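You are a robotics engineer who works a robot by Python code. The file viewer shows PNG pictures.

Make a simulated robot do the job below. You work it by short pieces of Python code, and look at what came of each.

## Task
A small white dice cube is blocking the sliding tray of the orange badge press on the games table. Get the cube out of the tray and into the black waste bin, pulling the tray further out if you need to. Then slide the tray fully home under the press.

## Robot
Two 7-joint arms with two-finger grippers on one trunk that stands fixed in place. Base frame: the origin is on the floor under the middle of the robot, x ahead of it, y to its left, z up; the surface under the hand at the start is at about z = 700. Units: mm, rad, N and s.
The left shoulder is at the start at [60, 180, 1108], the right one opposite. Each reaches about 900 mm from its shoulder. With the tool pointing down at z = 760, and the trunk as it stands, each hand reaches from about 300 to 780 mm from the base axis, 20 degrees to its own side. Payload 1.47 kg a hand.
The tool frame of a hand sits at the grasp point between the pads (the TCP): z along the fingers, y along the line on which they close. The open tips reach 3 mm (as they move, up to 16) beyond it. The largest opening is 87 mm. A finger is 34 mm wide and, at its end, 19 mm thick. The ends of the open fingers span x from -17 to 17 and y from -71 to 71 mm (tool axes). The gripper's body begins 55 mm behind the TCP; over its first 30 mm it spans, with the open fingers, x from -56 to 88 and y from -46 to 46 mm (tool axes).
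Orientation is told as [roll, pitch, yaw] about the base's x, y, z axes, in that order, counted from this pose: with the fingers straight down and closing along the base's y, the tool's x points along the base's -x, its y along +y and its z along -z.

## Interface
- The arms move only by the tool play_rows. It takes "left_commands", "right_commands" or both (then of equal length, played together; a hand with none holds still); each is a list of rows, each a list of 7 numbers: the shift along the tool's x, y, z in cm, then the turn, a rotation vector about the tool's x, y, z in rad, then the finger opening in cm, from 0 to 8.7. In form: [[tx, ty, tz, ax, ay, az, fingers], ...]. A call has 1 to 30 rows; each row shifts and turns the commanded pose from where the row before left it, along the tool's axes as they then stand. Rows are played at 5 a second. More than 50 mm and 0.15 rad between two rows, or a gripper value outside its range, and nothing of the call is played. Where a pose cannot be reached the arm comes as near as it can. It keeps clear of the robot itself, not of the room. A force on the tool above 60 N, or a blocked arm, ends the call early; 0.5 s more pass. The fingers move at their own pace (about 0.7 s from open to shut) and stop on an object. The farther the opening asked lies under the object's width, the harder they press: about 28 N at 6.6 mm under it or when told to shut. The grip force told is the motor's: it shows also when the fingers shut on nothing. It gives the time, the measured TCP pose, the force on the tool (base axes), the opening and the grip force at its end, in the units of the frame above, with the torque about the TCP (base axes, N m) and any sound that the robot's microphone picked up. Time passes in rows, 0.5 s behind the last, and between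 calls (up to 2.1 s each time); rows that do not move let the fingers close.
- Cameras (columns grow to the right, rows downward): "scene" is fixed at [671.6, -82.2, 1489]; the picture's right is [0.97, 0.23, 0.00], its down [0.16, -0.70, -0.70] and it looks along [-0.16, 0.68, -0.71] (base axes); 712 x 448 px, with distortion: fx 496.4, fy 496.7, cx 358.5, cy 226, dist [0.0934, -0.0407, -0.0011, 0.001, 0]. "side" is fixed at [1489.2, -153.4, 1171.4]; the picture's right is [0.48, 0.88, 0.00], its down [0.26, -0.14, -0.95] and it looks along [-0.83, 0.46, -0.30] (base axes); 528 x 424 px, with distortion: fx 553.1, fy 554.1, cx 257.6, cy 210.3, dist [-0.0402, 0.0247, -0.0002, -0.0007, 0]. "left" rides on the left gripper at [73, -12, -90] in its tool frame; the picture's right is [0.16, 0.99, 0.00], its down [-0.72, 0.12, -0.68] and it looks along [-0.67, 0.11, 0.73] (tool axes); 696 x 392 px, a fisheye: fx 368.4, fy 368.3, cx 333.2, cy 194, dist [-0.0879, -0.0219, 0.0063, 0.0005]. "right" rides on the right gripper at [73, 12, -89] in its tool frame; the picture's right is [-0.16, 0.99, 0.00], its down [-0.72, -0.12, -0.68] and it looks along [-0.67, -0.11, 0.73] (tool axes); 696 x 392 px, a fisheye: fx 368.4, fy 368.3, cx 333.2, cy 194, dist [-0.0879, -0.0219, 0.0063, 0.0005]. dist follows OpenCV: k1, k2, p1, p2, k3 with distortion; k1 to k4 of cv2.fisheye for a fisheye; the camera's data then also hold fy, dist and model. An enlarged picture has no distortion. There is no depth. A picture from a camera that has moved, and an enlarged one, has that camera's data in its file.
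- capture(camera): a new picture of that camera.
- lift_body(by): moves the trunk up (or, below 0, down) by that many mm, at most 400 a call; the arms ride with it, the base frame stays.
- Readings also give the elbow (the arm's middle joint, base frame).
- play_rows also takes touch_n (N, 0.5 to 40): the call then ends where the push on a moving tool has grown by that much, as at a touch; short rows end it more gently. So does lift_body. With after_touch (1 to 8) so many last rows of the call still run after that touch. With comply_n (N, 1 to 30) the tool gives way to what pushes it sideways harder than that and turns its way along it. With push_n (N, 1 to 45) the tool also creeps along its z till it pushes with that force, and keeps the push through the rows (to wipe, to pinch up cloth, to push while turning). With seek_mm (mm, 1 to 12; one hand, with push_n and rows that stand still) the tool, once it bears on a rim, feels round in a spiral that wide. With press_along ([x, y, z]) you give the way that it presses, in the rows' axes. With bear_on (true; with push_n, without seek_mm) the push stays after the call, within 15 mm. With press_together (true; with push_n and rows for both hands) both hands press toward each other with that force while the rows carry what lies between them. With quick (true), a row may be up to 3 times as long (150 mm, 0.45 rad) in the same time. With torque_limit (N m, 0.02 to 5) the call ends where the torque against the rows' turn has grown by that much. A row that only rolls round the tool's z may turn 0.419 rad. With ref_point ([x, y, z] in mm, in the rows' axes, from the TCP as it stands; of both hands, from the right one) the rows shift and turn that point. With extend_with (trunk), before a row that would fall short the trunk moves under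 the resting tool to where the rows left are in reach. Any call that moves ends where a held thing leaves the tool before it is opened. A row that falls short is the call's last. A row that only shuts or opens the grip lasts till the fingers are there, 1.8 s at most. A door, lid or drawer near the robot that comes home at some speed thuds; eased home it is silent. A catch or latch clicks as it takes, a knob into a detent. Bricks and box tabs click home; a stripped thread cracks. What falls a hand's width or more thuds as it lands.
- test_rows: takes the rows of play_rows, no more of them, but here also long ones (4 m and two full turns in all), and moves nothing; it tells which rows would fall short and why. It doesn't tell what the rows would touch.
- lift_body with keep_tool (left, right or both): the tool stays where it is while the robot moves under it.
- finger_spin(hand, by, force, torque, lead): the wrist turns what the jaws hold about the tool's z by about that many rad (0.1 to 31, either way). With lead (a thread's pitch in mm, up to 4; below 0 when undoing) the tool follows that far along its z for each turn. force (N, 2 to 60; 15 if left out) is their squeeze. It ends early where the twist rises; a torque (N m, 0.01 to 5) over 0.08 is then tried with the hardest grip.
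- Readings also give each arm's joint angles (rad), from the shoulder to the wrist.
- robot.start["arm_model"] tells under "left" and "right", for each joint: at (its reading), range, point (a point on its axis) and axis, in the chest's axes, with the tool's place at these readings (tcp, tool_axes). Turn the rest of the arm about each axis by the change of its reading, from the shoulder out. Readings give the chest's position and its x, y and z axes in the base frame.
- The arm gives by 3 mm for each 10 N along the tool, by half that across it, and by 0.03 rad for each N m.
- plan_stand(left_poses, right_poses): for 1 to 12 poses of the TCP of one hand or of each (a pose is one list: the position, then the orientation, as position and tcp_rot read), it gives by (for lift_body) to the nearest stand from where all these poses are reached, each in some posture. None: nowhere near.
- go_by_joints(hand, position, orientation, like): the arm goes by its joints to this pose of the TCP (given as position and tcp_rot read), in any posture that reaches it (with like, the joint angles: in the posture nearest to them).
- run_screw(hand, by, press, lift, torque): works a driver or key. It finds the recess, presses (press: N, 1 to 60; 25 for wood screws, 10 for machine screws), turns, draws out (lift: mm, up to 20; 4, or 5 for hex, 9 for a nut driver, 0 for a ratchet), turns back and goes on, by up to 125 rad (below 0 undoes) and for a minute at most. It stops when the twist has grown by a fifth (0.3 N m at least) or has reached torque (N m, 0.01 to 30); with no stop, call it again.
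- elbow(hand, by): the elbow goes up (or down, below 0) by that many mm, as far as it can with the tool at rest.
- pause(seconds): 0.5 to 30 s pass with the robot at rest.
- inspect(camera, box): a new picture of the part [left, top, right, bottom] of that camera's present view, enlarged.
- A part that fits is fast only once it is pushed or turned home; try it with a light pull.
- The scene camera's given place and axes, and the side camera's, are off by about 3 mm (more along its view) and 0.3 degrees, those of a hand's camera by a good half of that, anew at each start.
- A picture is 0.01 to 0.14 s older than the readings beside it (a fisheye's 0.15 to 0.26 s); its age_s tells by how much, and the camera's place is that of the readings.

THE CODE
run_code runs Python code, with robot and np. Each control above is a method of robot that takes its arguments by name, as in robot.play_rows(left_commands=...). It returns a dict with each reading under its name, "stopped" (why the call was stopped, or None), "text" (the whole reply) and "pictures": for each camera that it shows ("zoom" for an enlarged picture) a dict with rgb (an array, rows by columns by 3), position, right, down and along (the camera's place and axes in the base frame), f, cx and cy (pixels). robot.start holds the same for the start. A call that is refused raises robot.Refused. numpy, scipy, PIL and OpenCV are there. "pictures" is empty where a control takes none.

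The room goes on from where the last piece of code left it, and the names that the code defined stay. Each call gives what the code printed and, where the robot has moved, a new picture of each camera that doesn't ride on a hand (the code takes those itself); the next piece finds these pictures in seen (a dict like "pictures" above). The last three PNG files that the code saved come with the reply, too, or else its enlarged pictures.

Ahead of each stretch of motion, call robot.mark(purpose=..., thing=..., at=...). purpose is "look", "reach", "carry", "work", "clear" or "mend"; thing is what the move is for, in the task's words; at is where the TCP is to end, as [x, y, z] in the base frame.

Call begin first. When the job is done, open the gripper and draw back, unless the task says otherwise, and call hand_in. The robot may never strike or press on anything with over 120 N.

Request:
begin()

```text
The code runs in /workdir/runs/start0.
clock: 0.0
left_position: [317.8, 403.0, 984.6]
left_tcp_rot: [-0.001, -0.001, 0.0]
left_wrist_force: [-0.8, -0.8, 0.2]
left_ft_torque: [-0.02, 0.0, 0.02]
left_opening: 86.6
left_grasp_force: 0.1
left_joint angles: [0.55, 0.066, -0.075, 2.321, -0.503, 0.604, -0.23]
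left_elbow: [111.1, 336.7, 1433.8]
right_position: [523.7, 96.0, 945.7]
right_tcp_rot: [0.0, 0.0, -0.001]
right_wrist_force: [-0.4, 0.1, 0.4]
right_ft_torque: [0.01, 0.02, 0.01]
right_opening: 86.6
right_grasp_force: 0.1
right_joint angles: [-0.766, 0.965, -0.347, 1.606, -0.023, 0.784, 0.555]
right_elbow: [298.2, -40.7, 1349.3]
trunk travel left (down, up): [-107.0, 123.0]
chest position: [29.9, 1.3, 1106.7]
chest axes: [[1.0, 0.0, 0.0], [0.0, 1.0, 0.0], [0.0, 0.0, 1.0]]
at 0 s; pictures: scene, side
```

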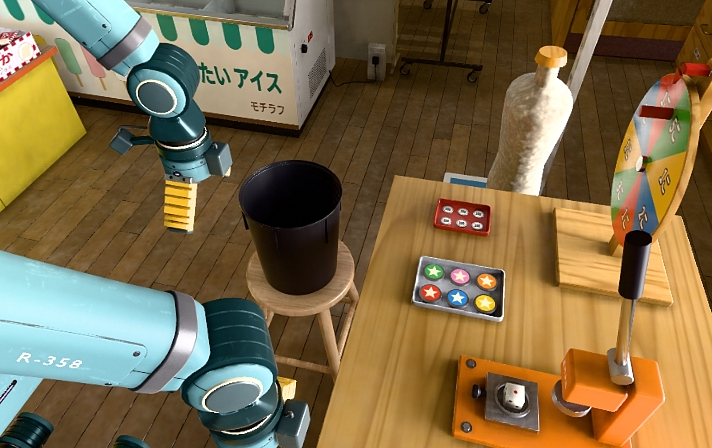

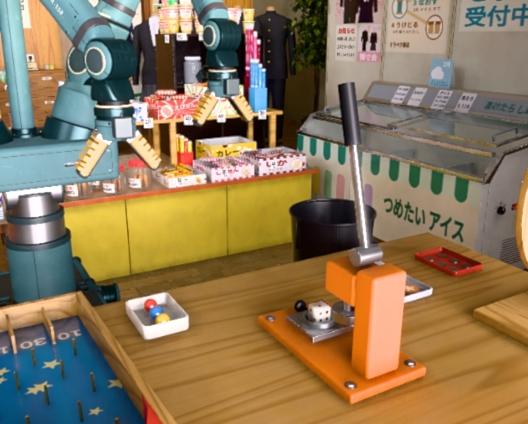

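```python
from PIL import Image
print(robot.start.keys())
def save(p,name,s=1):
    im=Image.fromarray(p['rgb'] if isinstance(p,dict) else p)
    if s!=1: im=im.resize((int(im.width*s),int(im.height*s)),Image.LANCZOS)
    im.save(name)
z1=robot.inspect(camera='scene',box=[440,320,680,448])['pictures']['zoom']
z2=robot.inspect(camera='side',box=[250,240,440,410])['pictures']['zoom']
r0=robot.capture(camera='right')['pictures']['right']
for z in (z1,z2,r0): print({k:(v if k!='rgb' else v.shape) for k,v in z.items()})
save(z1,'a.png');save(z2,'b.png');save(r0,'c.png',1.5)
print(robot.start['arm_model'])
```

```text
dict_keys(['stopped', 'text', 'clock', 'left_position', 'left_tcp_rot', 'left_wrist_force', 'left_ft_torque', 'left_opening', 'left_grasp_force', 'left_joint angles', 'left_elbow', 'right_position', 'right_tcp_rot', 'right_wrist_force', 'right_ft_torque', 'right_opening', 'right_grasp_force', 'right_joint angles', 'right_elbow', 'trunk travel left (down, up)', 'chest position', 'chest axes', 'pictures', 'arm_model'])
{'position': array([ 671.6,  -82.2, 1489. ]), 'right': array([0.9743, 0.2252, 0.    ]), 'down': array([ 0.1608, -0.6955, -0.7003]), 'along': array([-0.1577,  0.6823, -0.7138]), 'f': 1530.1, 'cx': -246.7, 'cy': -237.4, 'age_s': 0.097, 'rgb': (449, 712, 3)}
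{'position': array([1489.2, -153.4, 1171.4]), 'right': array([0.4839, 0.8751, 0.    ]), 'down': array([ 0.2618, -0.1448, -0.9542]), 'along': array([-0.835 ,  0.4618, -0.2992]), 'f': 1370.3, 'cx': 45.3, 'cy': -73.4, 'age_s': 0.072, 'rgb': (425, 528, 3)}
{'position': array([ 450.6,  107.6, 1034.2]), 'right': array([ 1.587e-01,  9.873e-01, -6.000e-04]), 'down': array([ 0.723 , -0.1158,  0.6811]), 'along': array([ 0.6724, -0.1085, -0.7323]), 'f': 368.4, 'cx': 333.2, 'cy': 194.0, 'fy': 368.3, 'dist': array([-0.0879, -0.0219,  0.0063,  0.0005]), 'model': 'fisheye', 'age_s': 0.177, 'rgb': (392, 696, 3)}
{'left': {'at': [0.55048, 0.0665, -0.0754, 2.32164, -0.50248, 0.60336, -0.22969], 'range': [[-2.25147, 2.25147], [-1.46608, 2.05949], [-2.56563, 2.56563], [0.03491, 2.56563], [-2.86234, 2.86234], [-2.00713, 2.00713], [-3.00197, 3.00197]], 'point': [[30.0, 122.9, -155.6], [30.0, 179.7, 0.0], [36.2, 220.6, 101.1], [81.0, 335.9, 327.0], [162.6, 373.5, 257.1], [288.9, 403.0, 69.0], [288.9, 403.0, -1.0]], 'axis': [[0.0, 0.3429, 0.9394], [-0.5231, 0.8006, -0.2923], [-0.0567, -0.3748, -0.9254], [-0.5857, 0.7631, -0.2732], [-0.5525, -0.1292, 0.8235], [-0.2276, 0.9737, 0.0], [0.0001, 0.0, 1.0]], 'slides': [False, False, False, False, False, False, False], 'tcp': [288.9, 403.0, -123.4], 'tool_axes': [[-1.0, 0.0001, 0.0001], [0.0001, 1.0, 0.0], [-0.0001, 0.0, -1.0]]}, 'right': {'at': [-0.7662, 0.96464, -0.3475, 1.60553, -0.02286, 0.78418, 0.55414], 'range': [[-2.25147, 2.25147], [-1.46608, 2.05949], [-2.56563, 2.56563], [0.03491, 2.56563], [-2.86234, 2.86234], [-2.00713, 2.00713], [-3.00197, 3.00197]], 'point': [[30.0, -122.9, -155.6], [30.0, -179.7, 0.0], [94.7, -142.6, 79.8], [268.9, -41.6, 240.3], [356.6, 11.6, 190.7], [493.9, 96.5, 29.1], [494.0, 96.4, -40.9]], 'axis': [[0.0, 0.3429, -0.9394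], [-0.6934, 0.6769, 0.2471], [0.5922, 0.3399, 0.7306], [-0.5122, 0.8587, 0.0156], [0.6012, 0.3714, -0.7076], [-0.5261, 0.8504, -0.0006], [0.0007, -0.0003, -1.0]], 'slides': [False, False, False, False, False, False, False], 'tcp': [494.1, 96.4, -163.3], 'tool_axes': [[-1.0, 0.0002, -0.0007], [0.0002, 1.0, -0.0003], [0.0007, -0.0003, -1.0]]}}
at 0 s; pictures: a.png, b.png, c.png
```

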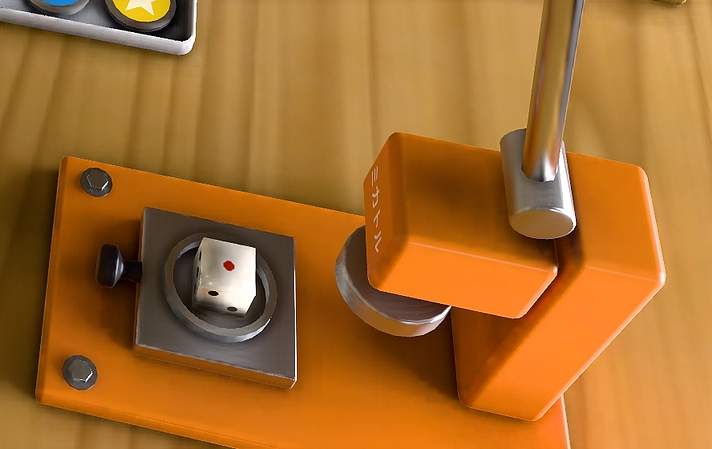

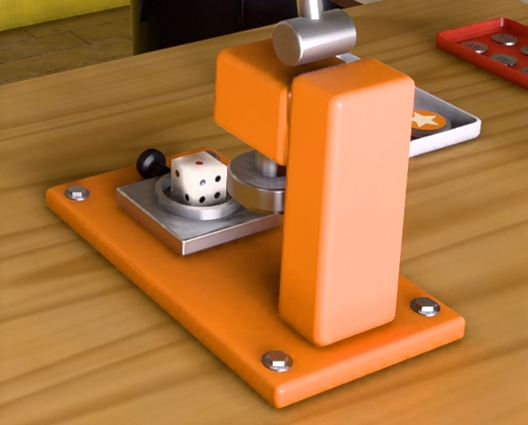

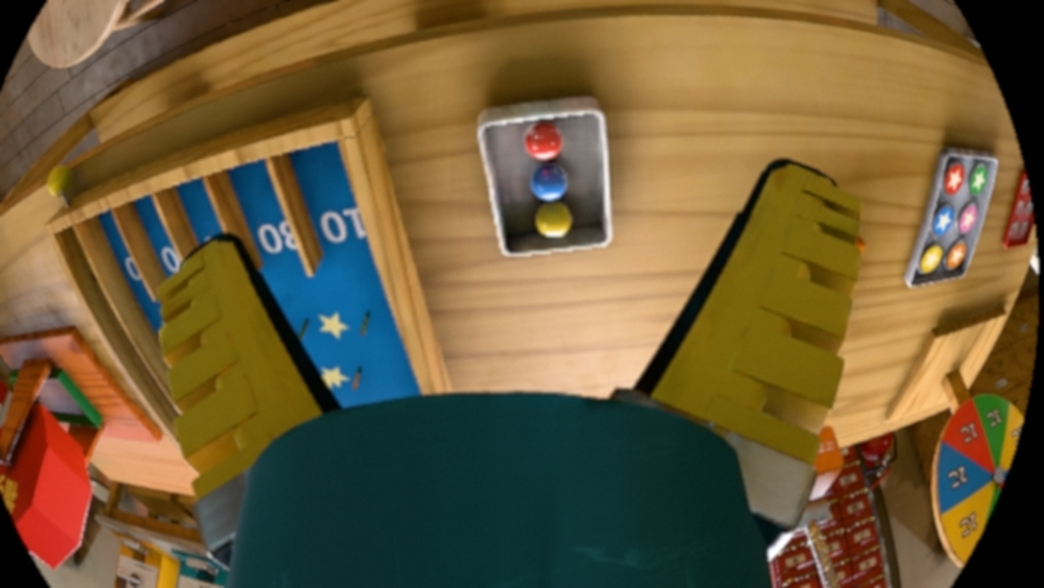

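```python
import cv2
np.set_printoptions(precision=2,suppress=True)
def ray(p,u,v):
    if p.get('model')=='fisheye':
        K=np.array([[p['f'],0,p['cx']],[0,p['fy'],p['cy']],[0,0,1.]])
        x,y=cv2.fisheye.undistortPoints(np.array([[[u,v]]],float),K,np.array(p['dist'],float)).ravel()
    elif 'dist' in p:
        K=np.array([[p['f'],0,p['cx']],[0,p.get('fy',p['f']),p['cy']],[0,0,1.]])
        x,y=cv2.undistortPoints(np.array([[[u,v]]],float),K,np.array(p['dist'],float)).ravel()
    else:
        x,y=(u-p['cx'])/p['f'],(v-p['cy'])/p['f']
    d=x*np.array(p['right'])+y*np.array(p['down'])+np.array(p['along'])
    return np.array(p['position'],float),d/np.linalg.norm(d)
def proj(p,P):
    P=np.atleast_2d(np.array(P,float))-np.array(p['position'])
    c=np.stack([P@np.array(p['right']),P@np.array(p['down']),P@np.array(p['along'])],1)
    K=np.array([[p['f'],0,p['cx']],[0,p.get('fy',p['f']),p['cy']],[0,0,1.]])
    if p.get('model')=='fisheye':
        return cv2.fisheye.projectPoints(c[None],np.zeros(3),np.zeros(3),K,np.array(p['dist'],float))[0][0]
    return cv2.projectPoints(c,np.zeros(3),np.zeros(3),K,np.array(p.get('dist',np.zeros(5)),float))[0][:,0]
def tri(*obs):
    A=np.zeros((3,3));b=np.zeros(3);rs=[ray(*o) for o in obs]
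    for o,d in rs:
        M=np.eye(3)-np.outer(d,d);A+=M;b+=M@o
    P=np.linalg.solve(A,b)
    return P,[round(float(np.linalg.norm(np.cross(P-o,d))),2) for o,d in rs]
def onz(p,u,v,z):
    o,d=ray(p,u,v);return o+d*(z-o[2])/d[2]
print('pip',tri((z1,229,266),(z2,199,162)))
print('knob',tri((z1,110,266),(z2,151,163)))
print('bolt near',tri((z1,79,371),(z2,77,191)))
print('tray corner',tri((z1,296,379),(z2,183,240)))
print('tray corner',tri((z1,134,344),(z2,117,188)))
print('plate corner',tri((z1,37,396),(z2,47,189)))
z3=robot.inspect(camera='scene',box=[460,360,580,436])['pictures']['zoom']
z4=robot.inspect(camera='side',box=[280,275,370,350])['pictures']['zoom']
z5=robot.inspect(camera='scene',box=[200,140,420,320])['pictures']['zoom']
save(z3,'a.png',1.5);save(z4,'b.png',2);save(z5,'c.png',1.5)
```

```text
pip (array([826.44, 327.1 , 753.72]), [1.48, 1.48])
knob (array([770.59, 326.93, 728.08]), [1.25, 1.25])
bolt near (array([760.6 , 272.98, 715.62]), [1.46, 1.46])
tray corner (array([865.58, 288.42, 726.77]), [1.61, 1.61])
tray corner (array([785.81, 289.16, 725.35]), [1.78, 1.78])
plate corner (array([741.7 , 258.59, 711.38]), [2.72, 2.72])
at 0 s; pictures: a.png, b.png, c.png
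```

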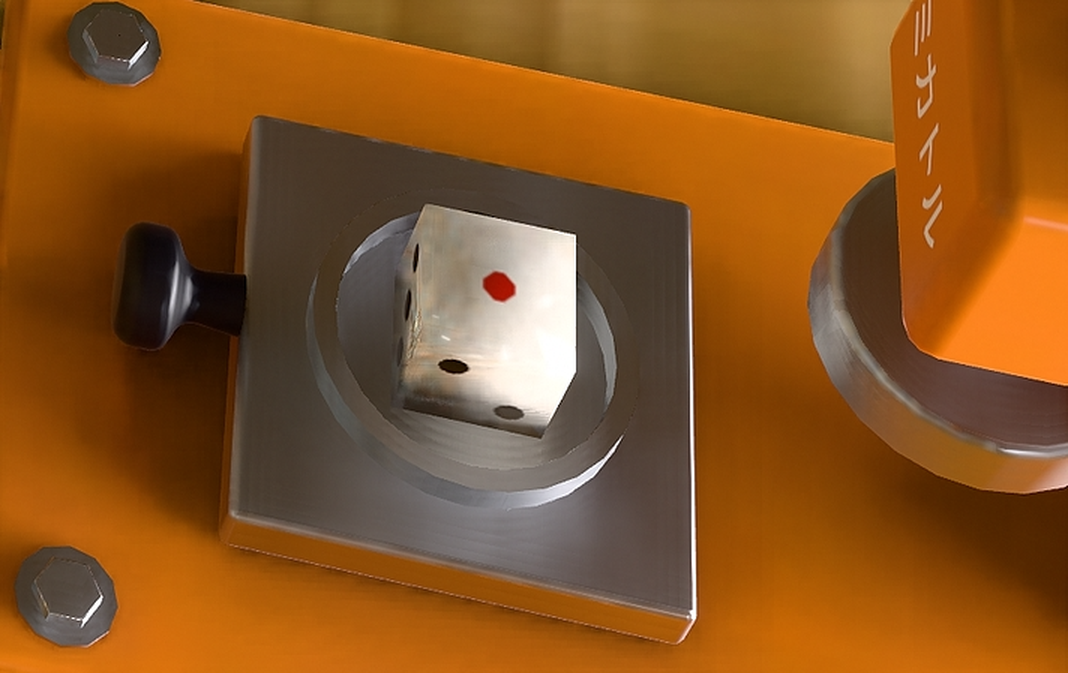

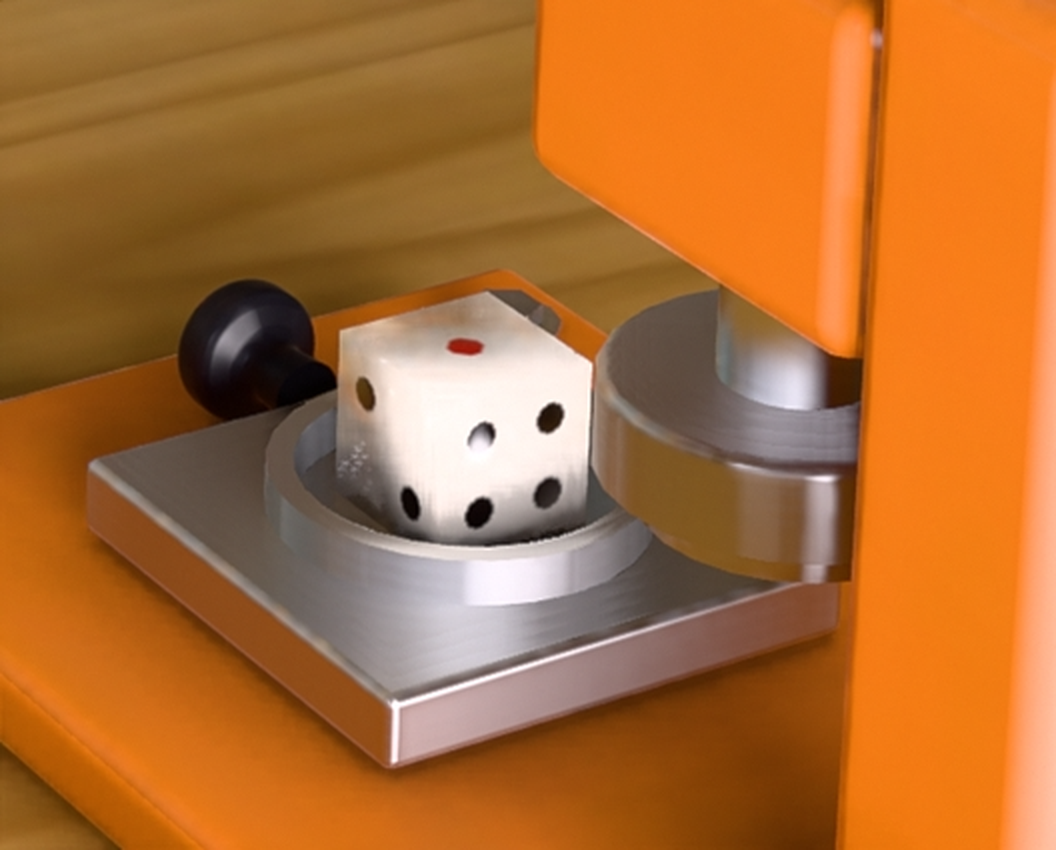

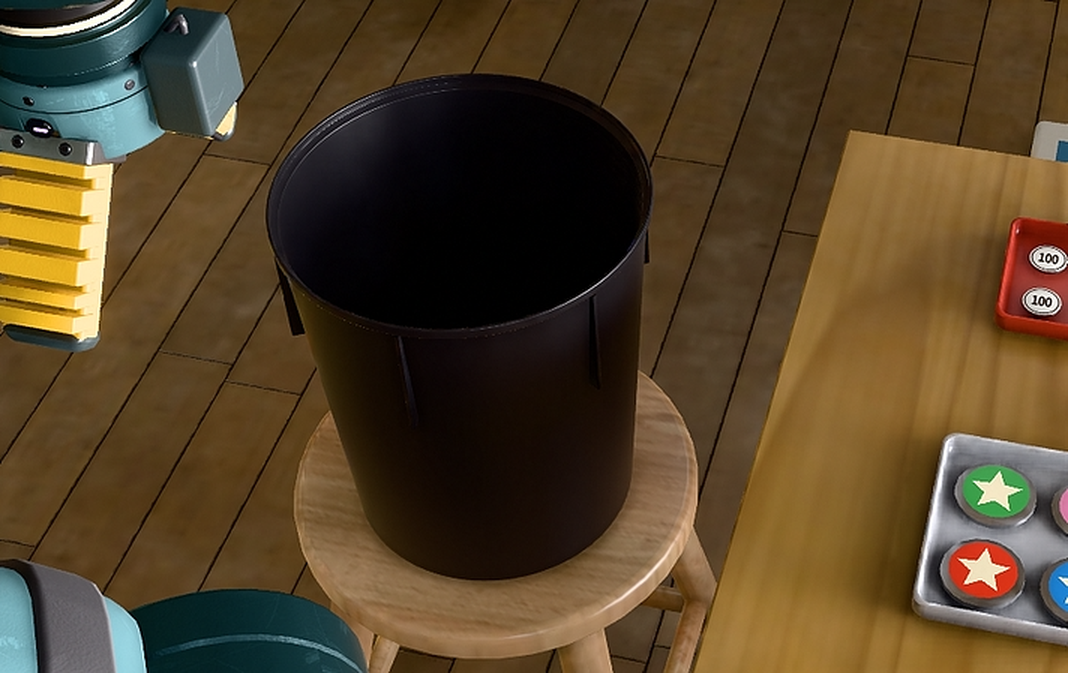

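```python
def A(u,v): return (z3,(u+.5)/1.5-.5,(v+.5)/1.5-.5)
def B(u,v): return (z4,(u+.5)/2-.5,(v+.5)/2-.5)
def C(u,v): return (z5,(u+.5)/1.5-.5,(v+.5)/1.5-.5)
print('pip',tri(A(499,286),B(464,346)))
print('cube far-left(-x,+y)',tri(A(426,205),B(489,292)))
print('cube (+x,+y)',tri(A(576,235),B(591,361)))
print('cube (-x,-y)',onz(*B(340,330),753))
print('cube bottom',onz(*A(542,437),727),onz(*A(396,406),727))
print('tray top',tri(A(694,612),B(396,704)),tri(A(231,514),B(92,465)))
print('tray bot',tri(A(681,642),B(394,767)))
print([onz(*A(*q),726) for q in [(255,116),(690,204),(694,612),(231,514)]])
print('knob',tri(A(152,286),B(247,350)))
print('head corner top (-x,-y)',tri((z1,408,240),(z2,217,54)))
print('head corner bot (-x,-y)',tri((z1,373,287),(z2,215,122)))
print('col top (+x,-y)',tri((z1,664,278),(z2,336,103)))
print('col top (+x,+y)',tri((z1,644,167),(z2,414,80)))
print('col bot (+x,-y)',tri((z1,537,420),(z2,322,347)))
print('col bot (-x,-y)',tri((z1,460,402),(z2,279,317)))
S=robot.start['pictures'];print({k:(v if k!='rgb' else v.shape) for k,v in S['scene'].items()})
print('lever top',tri((S['scene'],638,237),(S['side'],346,85)))
z6=robot.inspect(camera='side',box=[270,180,400,280])['pictures']['zoom']
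save(z6,'a.png',2)
l0=robot.capture(camera='left')['pictures']['left'];save(l0,'b.png',1.5)
```

```text
pip (array([826.3 , 327.37, 753.21]), [1.17, 1.17])
cube far-left(-x,+y) (array([813.61, 340.5 , 752.89]), [1.41, 1.41])
cube (+x,+y) (array([839.44, 340.19, 753.46]), [1.28, 1.28])
cube (-x,-y) [812.47 316.36 753.  ]
cube bottom [839.14 313.37 727.  ] [813.8  313.36 727.  ]
tray top (array([865.65, 289.38, 725.69]), [1.28, 1.28]) (array([786.91, 289.  , 725.48]), [1.29, 1.29])
tray bot (array([865.99, 288.67, 715.98]), [1.75, 1.75])
[array([786.66, 365.37, 726.  ]), array([865.62, 365.48, 726.  ]), array([865.08, 287.85, 726.  ]), array([786.41, 287.36, 726.  ])]
knob (array([770.3 , 327.4 , 727.42]), [1.08, 1.08])
head corner top (-x,-y) (array([881.37, 298.69, 856.98]), [0.12, 0.12])
head corner bot (-x,-y) (array([879.63, 299.4 , 811.3 ]), [1.25, 1.25])
col top (+x,-y) (array([984.4 , 300.26, 866.18]), [0.67, 0.67])
col top (+x,+y) (array([984.68, 354.2 , 867.66]), [1.06, 1.06])
col bot (+x,-y) (array([985.12, 299.97, 716.61]), [2.31, 2.31])
col bot (-x,-y) (array([948.4 , 299.97, 715.51]), [1.14, 1.14])
{'position': array([ 671.6,  -82.2, 1489. ]), 'right': array([0.97, 0.23, 0.  ]), 'down': array([ 0.16, -0.7 , -0.7 ]), 'along': array([-0.16,  0.68, -0.71]), 'f': 496.4, 'cx': 358.5, 'cy': 226.0, 'fy': 496.7, 'dist': array([ 0.09, -0.04, -0.  ,  0.  ,  0.  ]), 'model': 'radial', 'age_s': 0.097, 'rgb': (448, 712, 3)}
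lever top (array([ 869.4 ,  328.95, 1109.04]), [0.62, 0.62])
at 0 s; pictures: a.png, b.png
```

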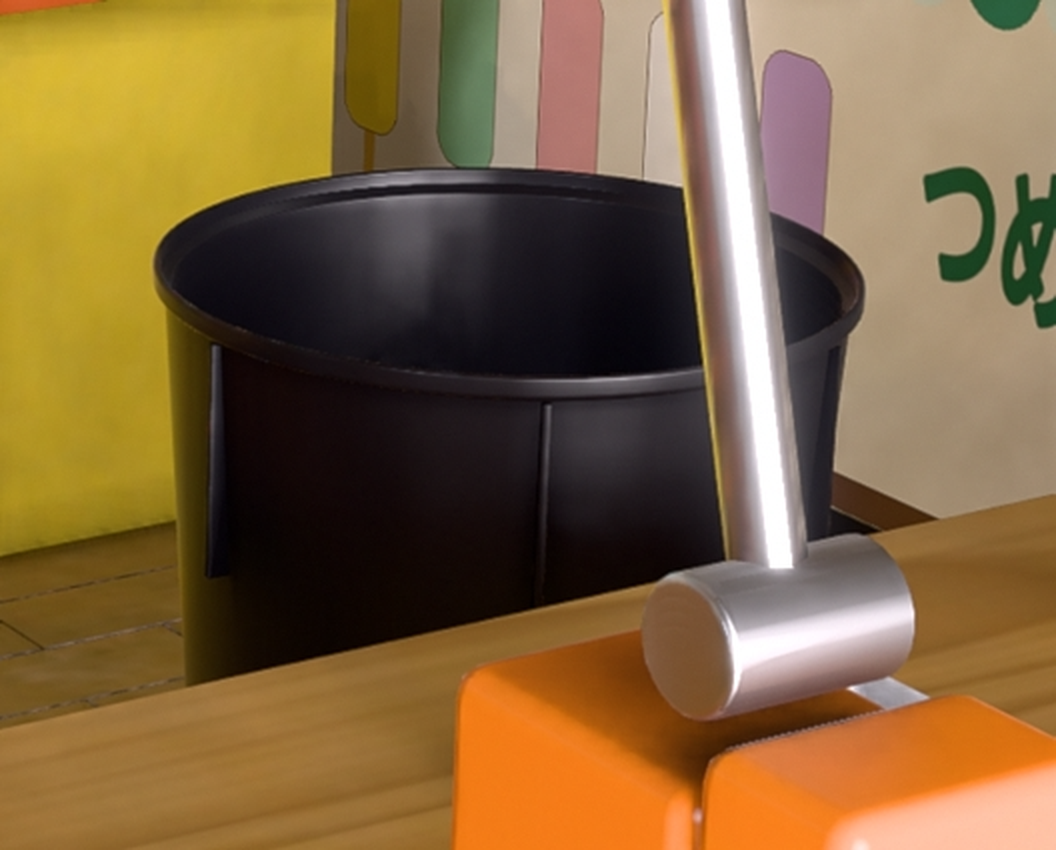

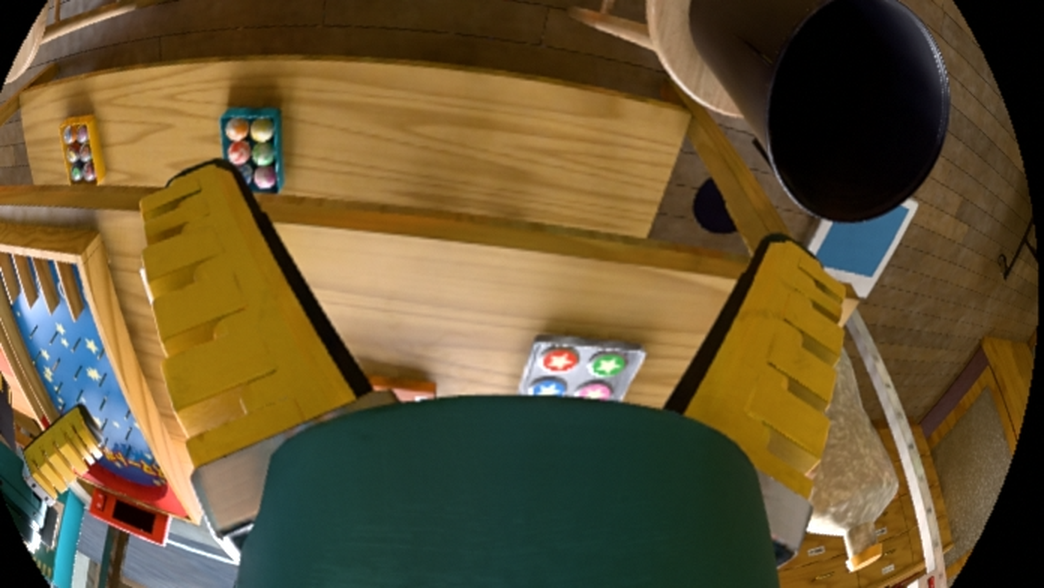

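```python
from scipy.optimize import least_squares
from scipy.spatial.transform import Rotation as Rot, Slerp
def D(u,v): return (z6,(u+.5)/2-.5,(v+.5)/2-.5)
obs=[C(*q) for q in [(266,215),(470,73),(653,195),(440,334),(330,113),(590,100),(320,304),(580,300)]]+[D(*q) for q in [(155,262),(470,168),(864,285),(560,382),(280,347),(280,188),(640,180)]]
def res(x): return [np.linalg.norm(onz(*o,x[2])[:2]-x[:2])-x[3] for o in obs]
s=least_squares(res,[400,650,750,100]);print(s.x,s.fun)
binc=s.x
# bin base
for z in (400,430,450,470,500):
    print(z,[np.linalg.norm(onz(*C(*q),z)[:2]-binc[:2]) for q in [(490,579),(400,550),(600,540)]], onz(*C(295,490),z),onz(*C(697,470),z),onz(*C(490,645),z))
R0=np.diag([-1.,1,-1])
def Rm(rpy): return Rot.from_euler('xyz',rpy).as_matrix()@R0
def rpy(R): return Rot.from_matrix(R@R0.T).as_euler('xyz')
print(Rm([0,-0.7,0]))
for pit in (-0.5,-0.7,-0.9):
    print(pit,robot.plan_stand(left_poses=[[826,327,745,0,pit,0],[850,327,735,0,pit,0],[750,327,735,0,pit,0]])['text'])
z7=robot.inspect(camera='scene',box=[80,20,280,250])['pictures']['zoom'];save(z7,'a.png',1.6)
z8=robot.inspect(camera='side',box=[40,0,280,190])['pictures']['zoom'];save(z8,'b.png',2)
```

```text
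[322.03 728.63 716.7  120.44] [-1.38  1.4  -0.44  0.42  1.6   0.07  0.4   1.82 -0.16  0.38 -2.81 -0.23
  0.15 -2.23  1.02]
400 [np.float64(60.07986883610596), np.float64(79.06709814307777), np.float64(78.23930795612307)] [163.93 715.26 400.  ] [453.84 802.33 400.  ] [349.62 614.99 400.  ]
430 [np.float64(82.26206858204993), np.float64(86.44968417786721), np.float64(90.31350695536709)] [177.92 693.29 430.  ] [459.84 777.96 430.  ] [358.49 595.79 430.  ]
450 [np.float64(97.18819499038966), np.float64(94.44751675492411), np.float64(100.59803071854049)] [187.24 678.65 450.  ] [463.84 761.71 450.  ] [364.4  582.98 450.  ]
470 [np.float64(112.17336224688508), np.float64(104.27293527197169), np.float64(112.11038000478459)] [196.56 664.   470.  ] [467.84 745.47 470.  ] [370.31 570.18 470.  ]
500 [np.float64(134.7187025445844), np.float64(121.44895573127265), np.float64(130.96529588044777)] [210.55 642.03 500.  ] [473.84 721.1  500.  ] [379.18 550.97 500.  ]
[[-0.76  0.    0.64]
 [ 0.    1.    0.  ]
 [-0.64  0.   -0.76]]
-0.5 by: None
-0.7 by: None
-0.9 by: None
at 0 s; pictures: scene, side, a.png, b.png
```

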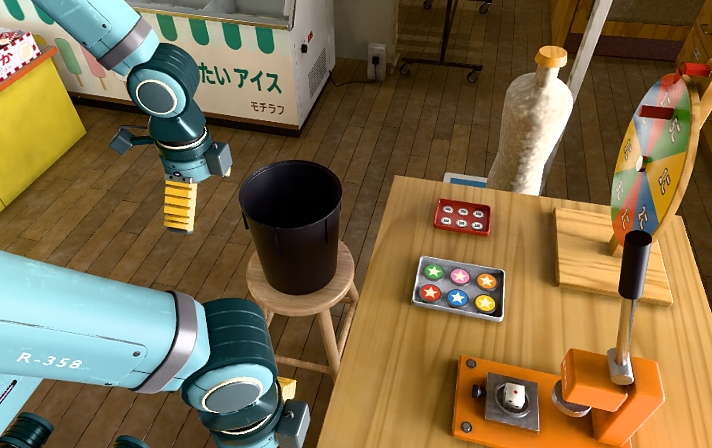

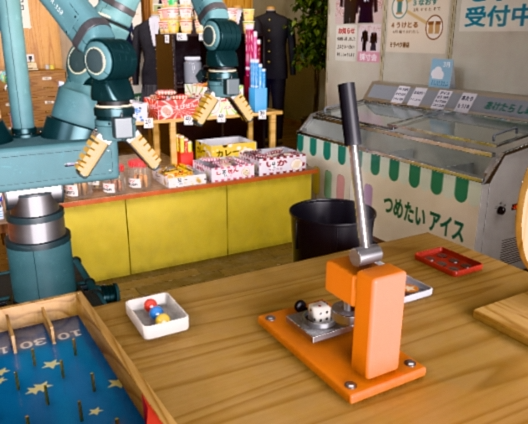

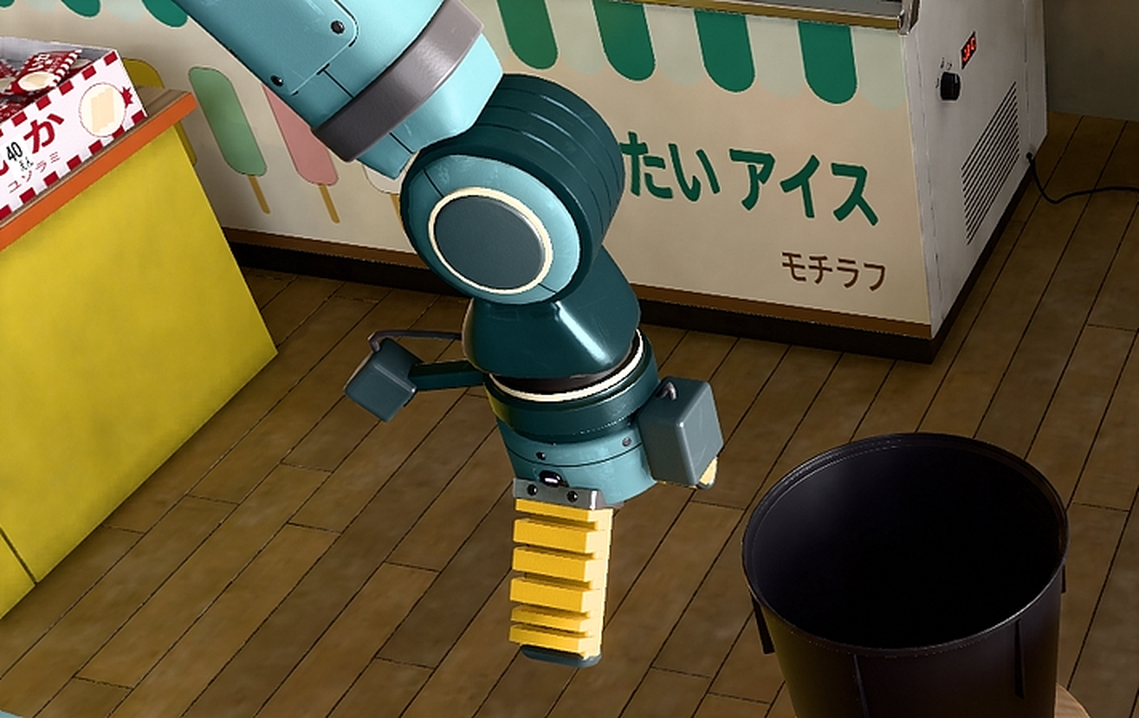

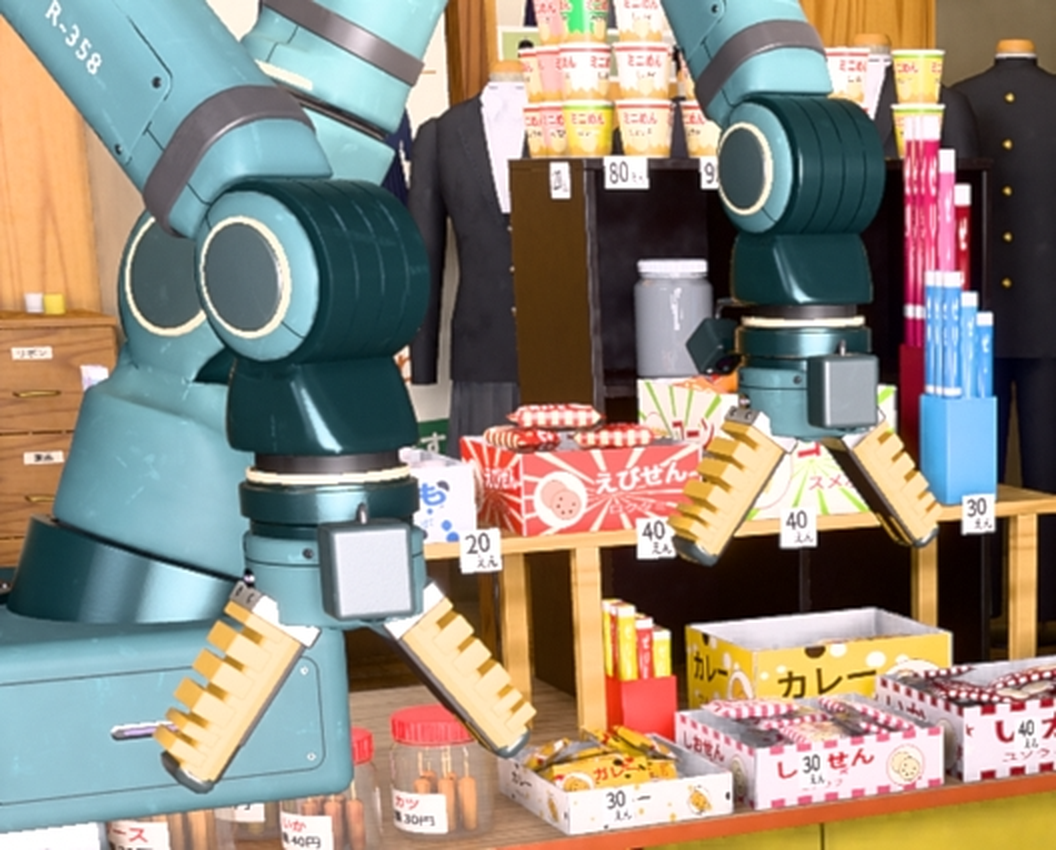

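```python
for pit in (-0.3,-0.5,-0.7,-0.9,-1.1):
    print(pit,[ (x,robot.plan_stand(left_poses=[[x,327,740,0,pit,0]])['text']) for x in (750,790,810,826,840)])
# ram disc
obs=[A(*q) for q in [(826,280),(850,205),(893,172),(860,370),(1000,447),(1060,447)]]+[B(*q) for q in [(597,365),(640,315),(715,291),(680,447),(800,472),(850,474)]]
s=least_squares(res,[905,327,770,30]);print(s.x,s.fun)
obs=[A(*q) for q in [(316,300),(400,457),(510,492),(600,455),(636,370),(350,225)]]+[B(*q) for q in [(266,460),(340,533),(480,561),(600,541),(300,408)]]
s=least_squares(res,[826,327,735,30]);print(s.x,s.fun)
```

```text
-0.3 [(750, 'by: -100.0'), (790, 'by: None'), (810, 'by: None'), (826, 'by: None'), (840, 'by: None')]
-0.5 [(750, 'by: -100.0'), (790, 'by: -100.0'), (810, 'by: None'), (826, 'by: None'), (840, 'by: None')]
-0.7 [(750, 'by: -100.0'), (790, 'by: -100.0'), (810, 'by: -100.0'), (826, 'by: None'), (840, 'by: None')]
-0.9 [(750, 'by: -100.0'), (790, 'by: -100.0'), (810, 'by: -100.0'), (826, 'by: -100.0'), (840, 'by: -100.0')]
-1.1 [(750, 'by: -100.0'), (790, 'by: -100.0'), (810, 'by: -100.0'), (826, 'by: -100.0'), (840, 'by: -100.0')]
[899.56 326.17 782.    25.46] [ 0.73 -0.57 -0.66  2.11  0.73  0.6  -2.02 -1.    1.12 -1.65 -0.29  0.89]
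[826.23 326.95 734.38  27.91] [ 0.45  1.72  1.48  0.19 -0.45 -0.23 -1.22 -1.72 -0.55  0.87 -0.55]
at 0 s; pictures: scene, side
```

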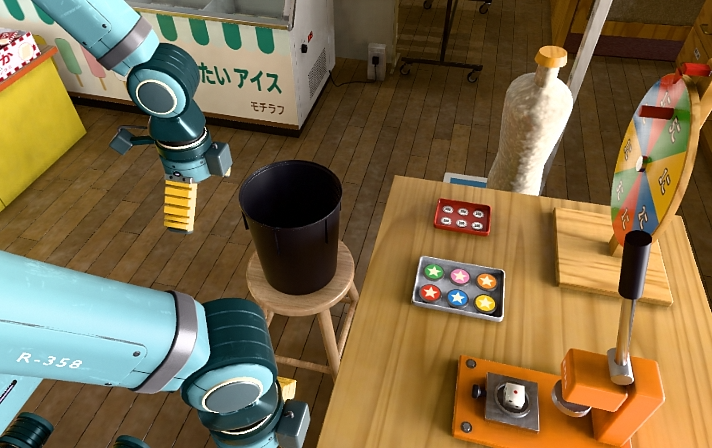

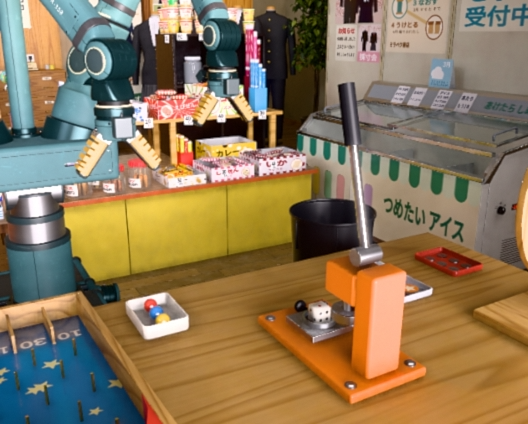

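```python
from scipy.interpolate import CubicSpline, PchipInterpolator
def show(r):
    for k in ('stopped','clock','left_position','left_tcp_rot','left_wrist_force','left_ft_torque','left_opening','left_grasp_force','left_joint angles','left_elbow','right_position','chest position'):
        if k in r: print(k,r[k])
    for k in r:
        if 'sound' in k or 'heard' in k: print(k,r[k])
def pose(r): return np.array(r['left_position'],float),Rm(r['left_tcp_rot'])
def rows_from(p0,Ra,Ps,Rs,gs):
    rows=[];p=np.array(p0,float);R=Ra
    for P,Rn,g in zip(Ps,Rs,gs):
        rows.append([*(R.T@(np.array(P)-p)/10),*Rot.from_matrix(R.T@Rn).as_rotvec(),g]);p=np.array(P,float);R=Rn
    return [[float(v) for v in q] for q in rows]
def prof(n,a=3):
    v=np.array([min(1,(i+.6)/a,(n-i-.4)/a) for i in range(n)]);return np.cumsum(v)/v.sum()
def line(p0,Ra,p1,Rb,g0,g1,n,a=3):
    s=prof(n,a);sl=Slerp([0,1],Rot.from_matrix([Ra,Rb]))
    return rows_from(p0,Ra,[p0+(np.array(p1)-p0)*t for t in s],sl(np.clip(s,0,1)).as_matrix(),[g0+(g1-g0)*t for t in s])
Rg=Rm([0,-0.9,0])
pre=np.array([782,327,798.])
robot.mark(purpose='reach',thing='white dice cube',at=[822,327,759])
r=robot.lift_body(by=-100);show(r)
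p,R=pose(r)
rows=line(p,R,pre,Rg,5.5,5.5,14)
t=robot.test_rows(left_commands=rows+line(pre,Rg,[823,327,758],Rg,5.5,5.5,4));print(t['text'])
```

```text
stopped None
clock 1.8
left_position [319.2, 402.7, 886.2]
left_tcp_rot [-0.001, -0.001, 0.0]
left_wrist_force [0.2, 0.0, -0.2]
left_ft_torque [0.0, 0.02, -0.02]
left_opening 86.6
left_grasp_force 0.1
left_joint angles [0.545, 0.065, -0.08, 2.321, -0.501, 0.606, -0.23]
left_elbow [110.3, 335.3, 1334.9]
right_position [524.3, 96.6, 845.7]
chest position [30.7, -0.2, 1007.7]
every row is in reach
at 2 s; pictures: scene, side
```

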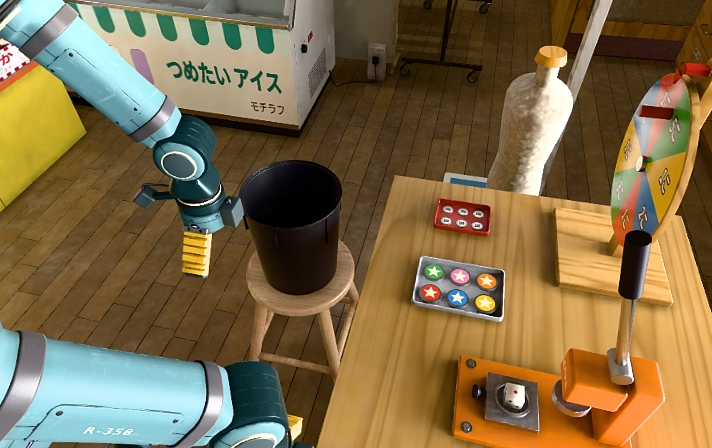

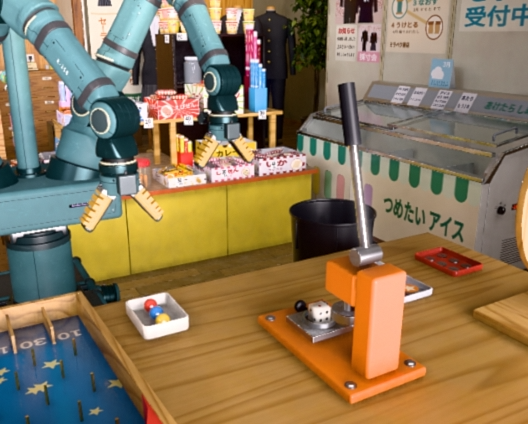

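```python
pre=np.array([786,327,792.])
rows=line(p,R,pre,Rg,5.0,5.0,14)
r=robot.play_rows(left_commands=rows);show(r)
l1=robot.capture(camera='left')['pictures']['left']
za=robot.inspect(camera='scene',box=[380,320,600,448])['pictures']['zoom']
zb=robot.inspect(camera='side',box=[210,215,390,360])['pictures']['zoom']
save(l1,'a.png',2);save(za,'b.png',1.5);save(zb,'c.png',2)
```

```text
stopped None
clock 5.0
left_position [787.6, 328.4, 791.0]
left_tcp_rot [-0.005, -0.895, 0.001]
left_wrist_force [0.2, 0.8, -0.2]
left_ft_torque [0.0, 0.03, -0.02]
left_opening 51.7
left_grasp_force 4.0
left_joint angles [0.25, 1.019, -0.075, 1.293, -0.483, -0.127, 0.084]
left_elbow [379.5, 314.8, 1127.7]
right_position [523.7, 97.4, 845.3]
chest position [30.9, -0.2, 1007.6]
at 5 s; pictures: scene, side, a.png, b.png, c.png
```

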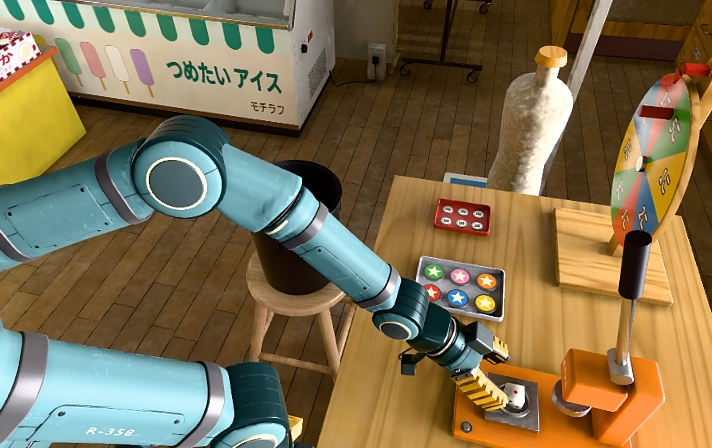

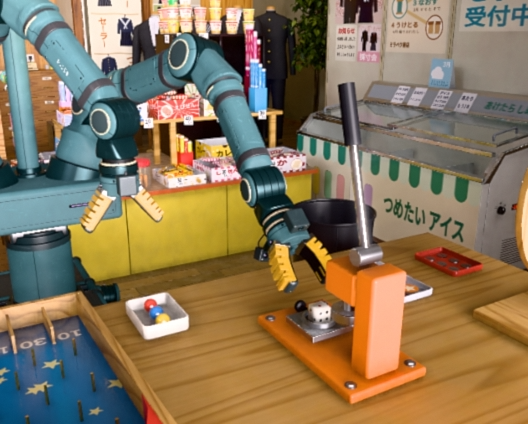

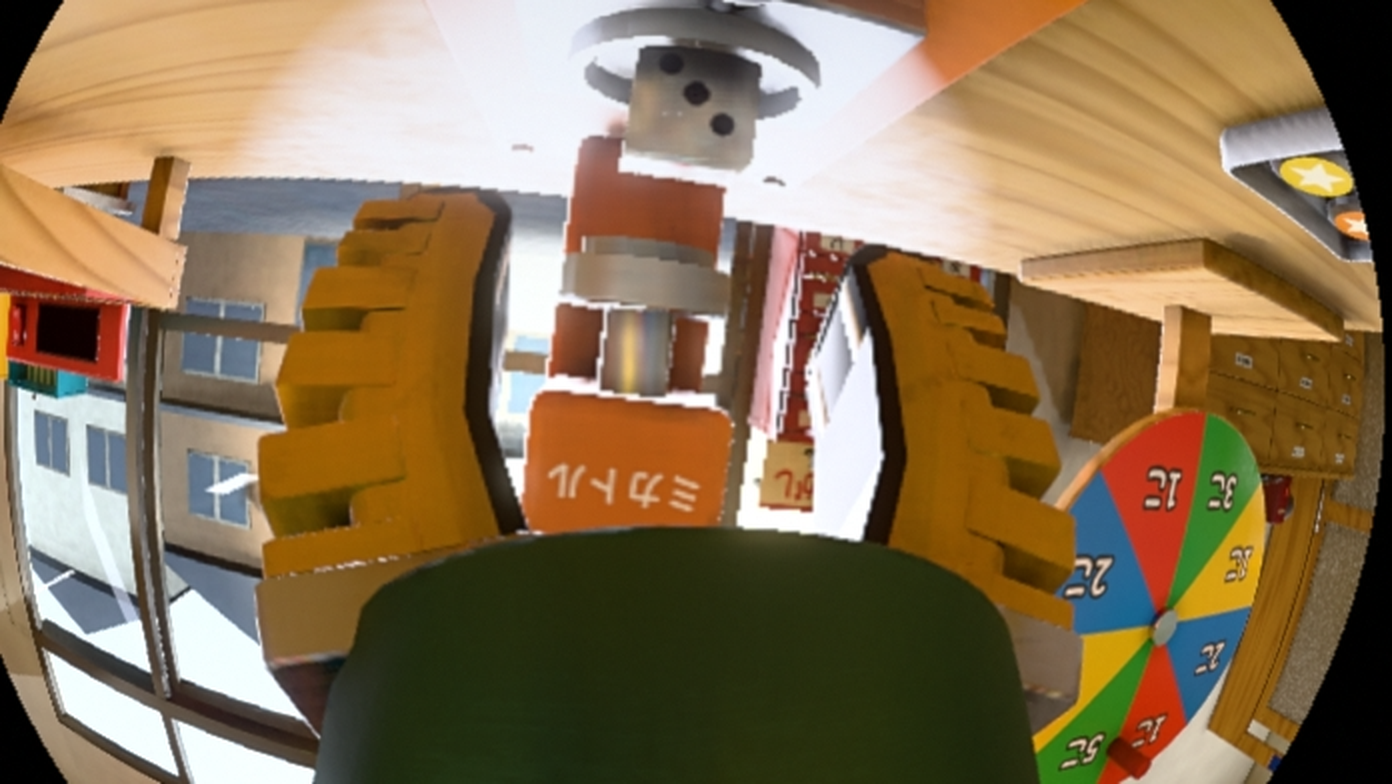

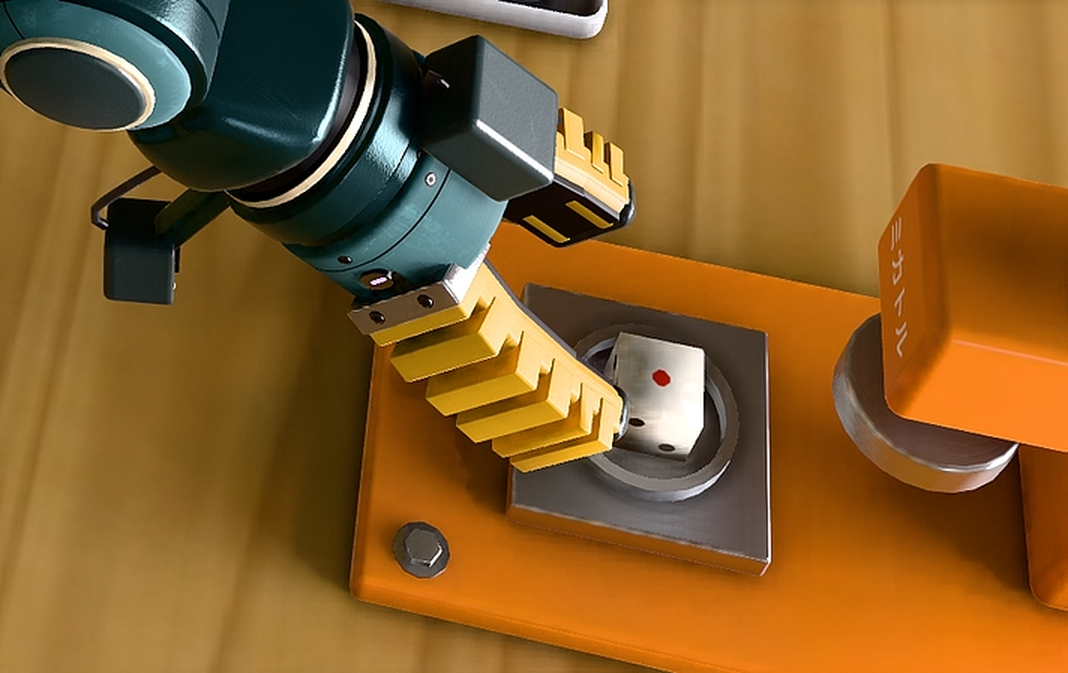

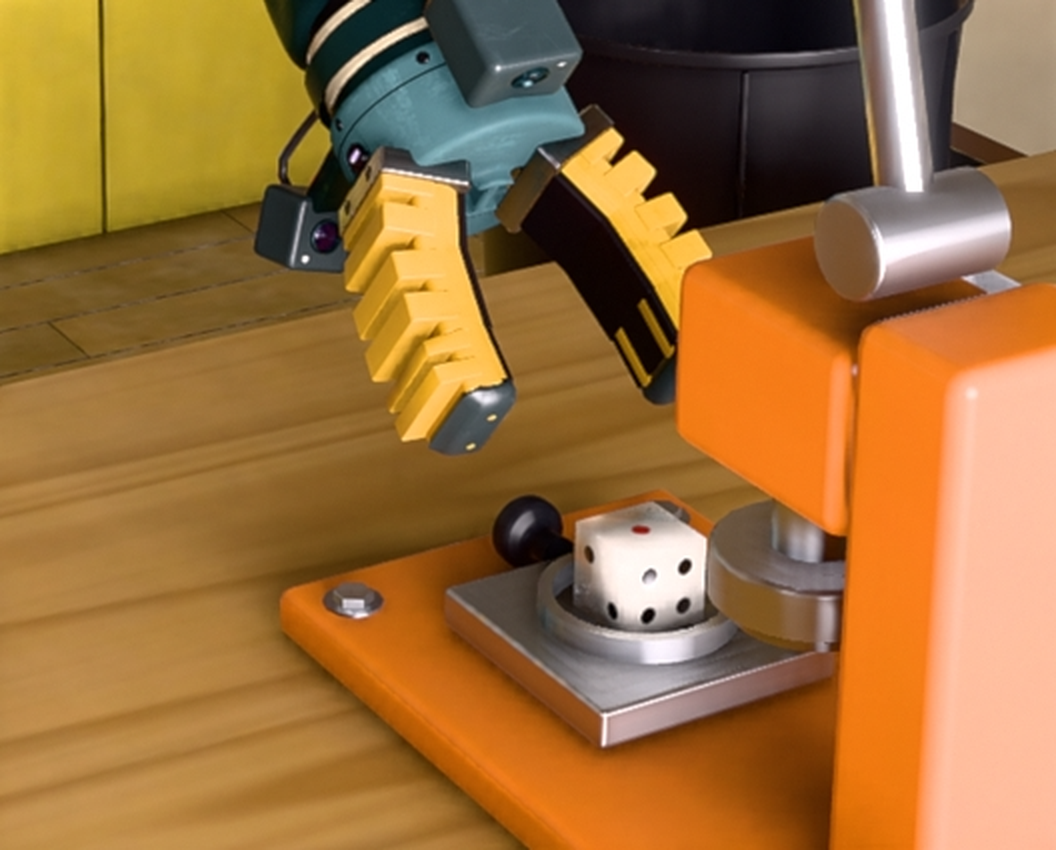

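```python
def sc(p,s): return lambda u,v:(p,(u+.5)/s-.5,(v+.5)/s-.5)
L=sc(l1,2);ZA=sc(za,1.5);ZB=sc(zb,2)
def onx(p,u,v,x):
    o,d=ray(p,u,v);return o+d*(x-o[0])/d[0]
print('mid pip',onx(*L(696,93),813.4), tri(L(696,93),A(408,304)))
print('corners',onx(*L(626,154),813.4),onx(*L(752,170),813.4))
print('ring top',onx(*L(700,40),797.5),'ring bot',onx(*L(700,9),797.5))
print('ram',onx(*L(645,255),876),onx(*L(641,301),876))
p,R=pose(r)
def tl(P): return R.T@(P-p)
for nm,a,b in [('outer low corner',ZA(522,472),ZB(404,441)),('outer up corner',ZA(611,445),ZB(463,385)),('box corner',ZA(478,121),ZB(492,62))]:
    P,e=tri(a,b);print(nm,P,e,tl(P))
P,e=tri(L(470,190),ZB(455,453));print('tip low',P,e,tl(P))
P,e=tri(L(875,247),ZB(660,402));print('tip low',P,e,tl(P))
P,e=tri(ZA(105,297),ZB(255,250));print('cam low',P,e,tl(P))
P,e=tri(ZA(170,304),ZB(290,268));print('cam low',P,e,tl(P))
print('lens',proj(zb,l1['position'])*2)
zc=robot.inspect(camera='left',box=[200,0,500,170])['pictures']['zoom'];save(zc['rgb'][::-1,::-1].copy(),'a.png',2)
```

```text
mid pip [813.4  331.8  739.57] (array([813.66, 329.85, 738.27]), [2.3, 2.3])
corners [813.4  319.69 754.85] [813.4  344.92 754.23]
ring top [797.5  329.77 734.1 ] ring bot [797.5  328.99 727.19]
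ram [876.   329.37 767.7 ] [876.   329.93 780.64]
outer low corner [781.91 276.61 773.33] [1.46, 1.46] [ 17.38 -51.75   6.83]
outer up corner [803.68 280.39 797.51] [3.11, 3.11] [-15.1  -47.98   8.68]
box corner [748.34 328.28 869.16] [1.72, 1.72] [-36.42  -0.48 -79.52]
tip low [786.44 293.96 769.27] [1.72, 1.72] [ 17.7  -34.38  12.84]
tip low [787.47 362.41 769.55] [0.5, 0.5] [16.79 34.08 13.17]
cam low [650.8  300.73 779.62] [0.94, 0.94] [ 94.46 -28.03 -99.5 ]
cam low [670.93 302.36 780.51] [0.83, 0.83] [ 81.18 -26.34 -84.35]
lens [[334.38 232.51]]
at 5 s; pictures: a.png
```

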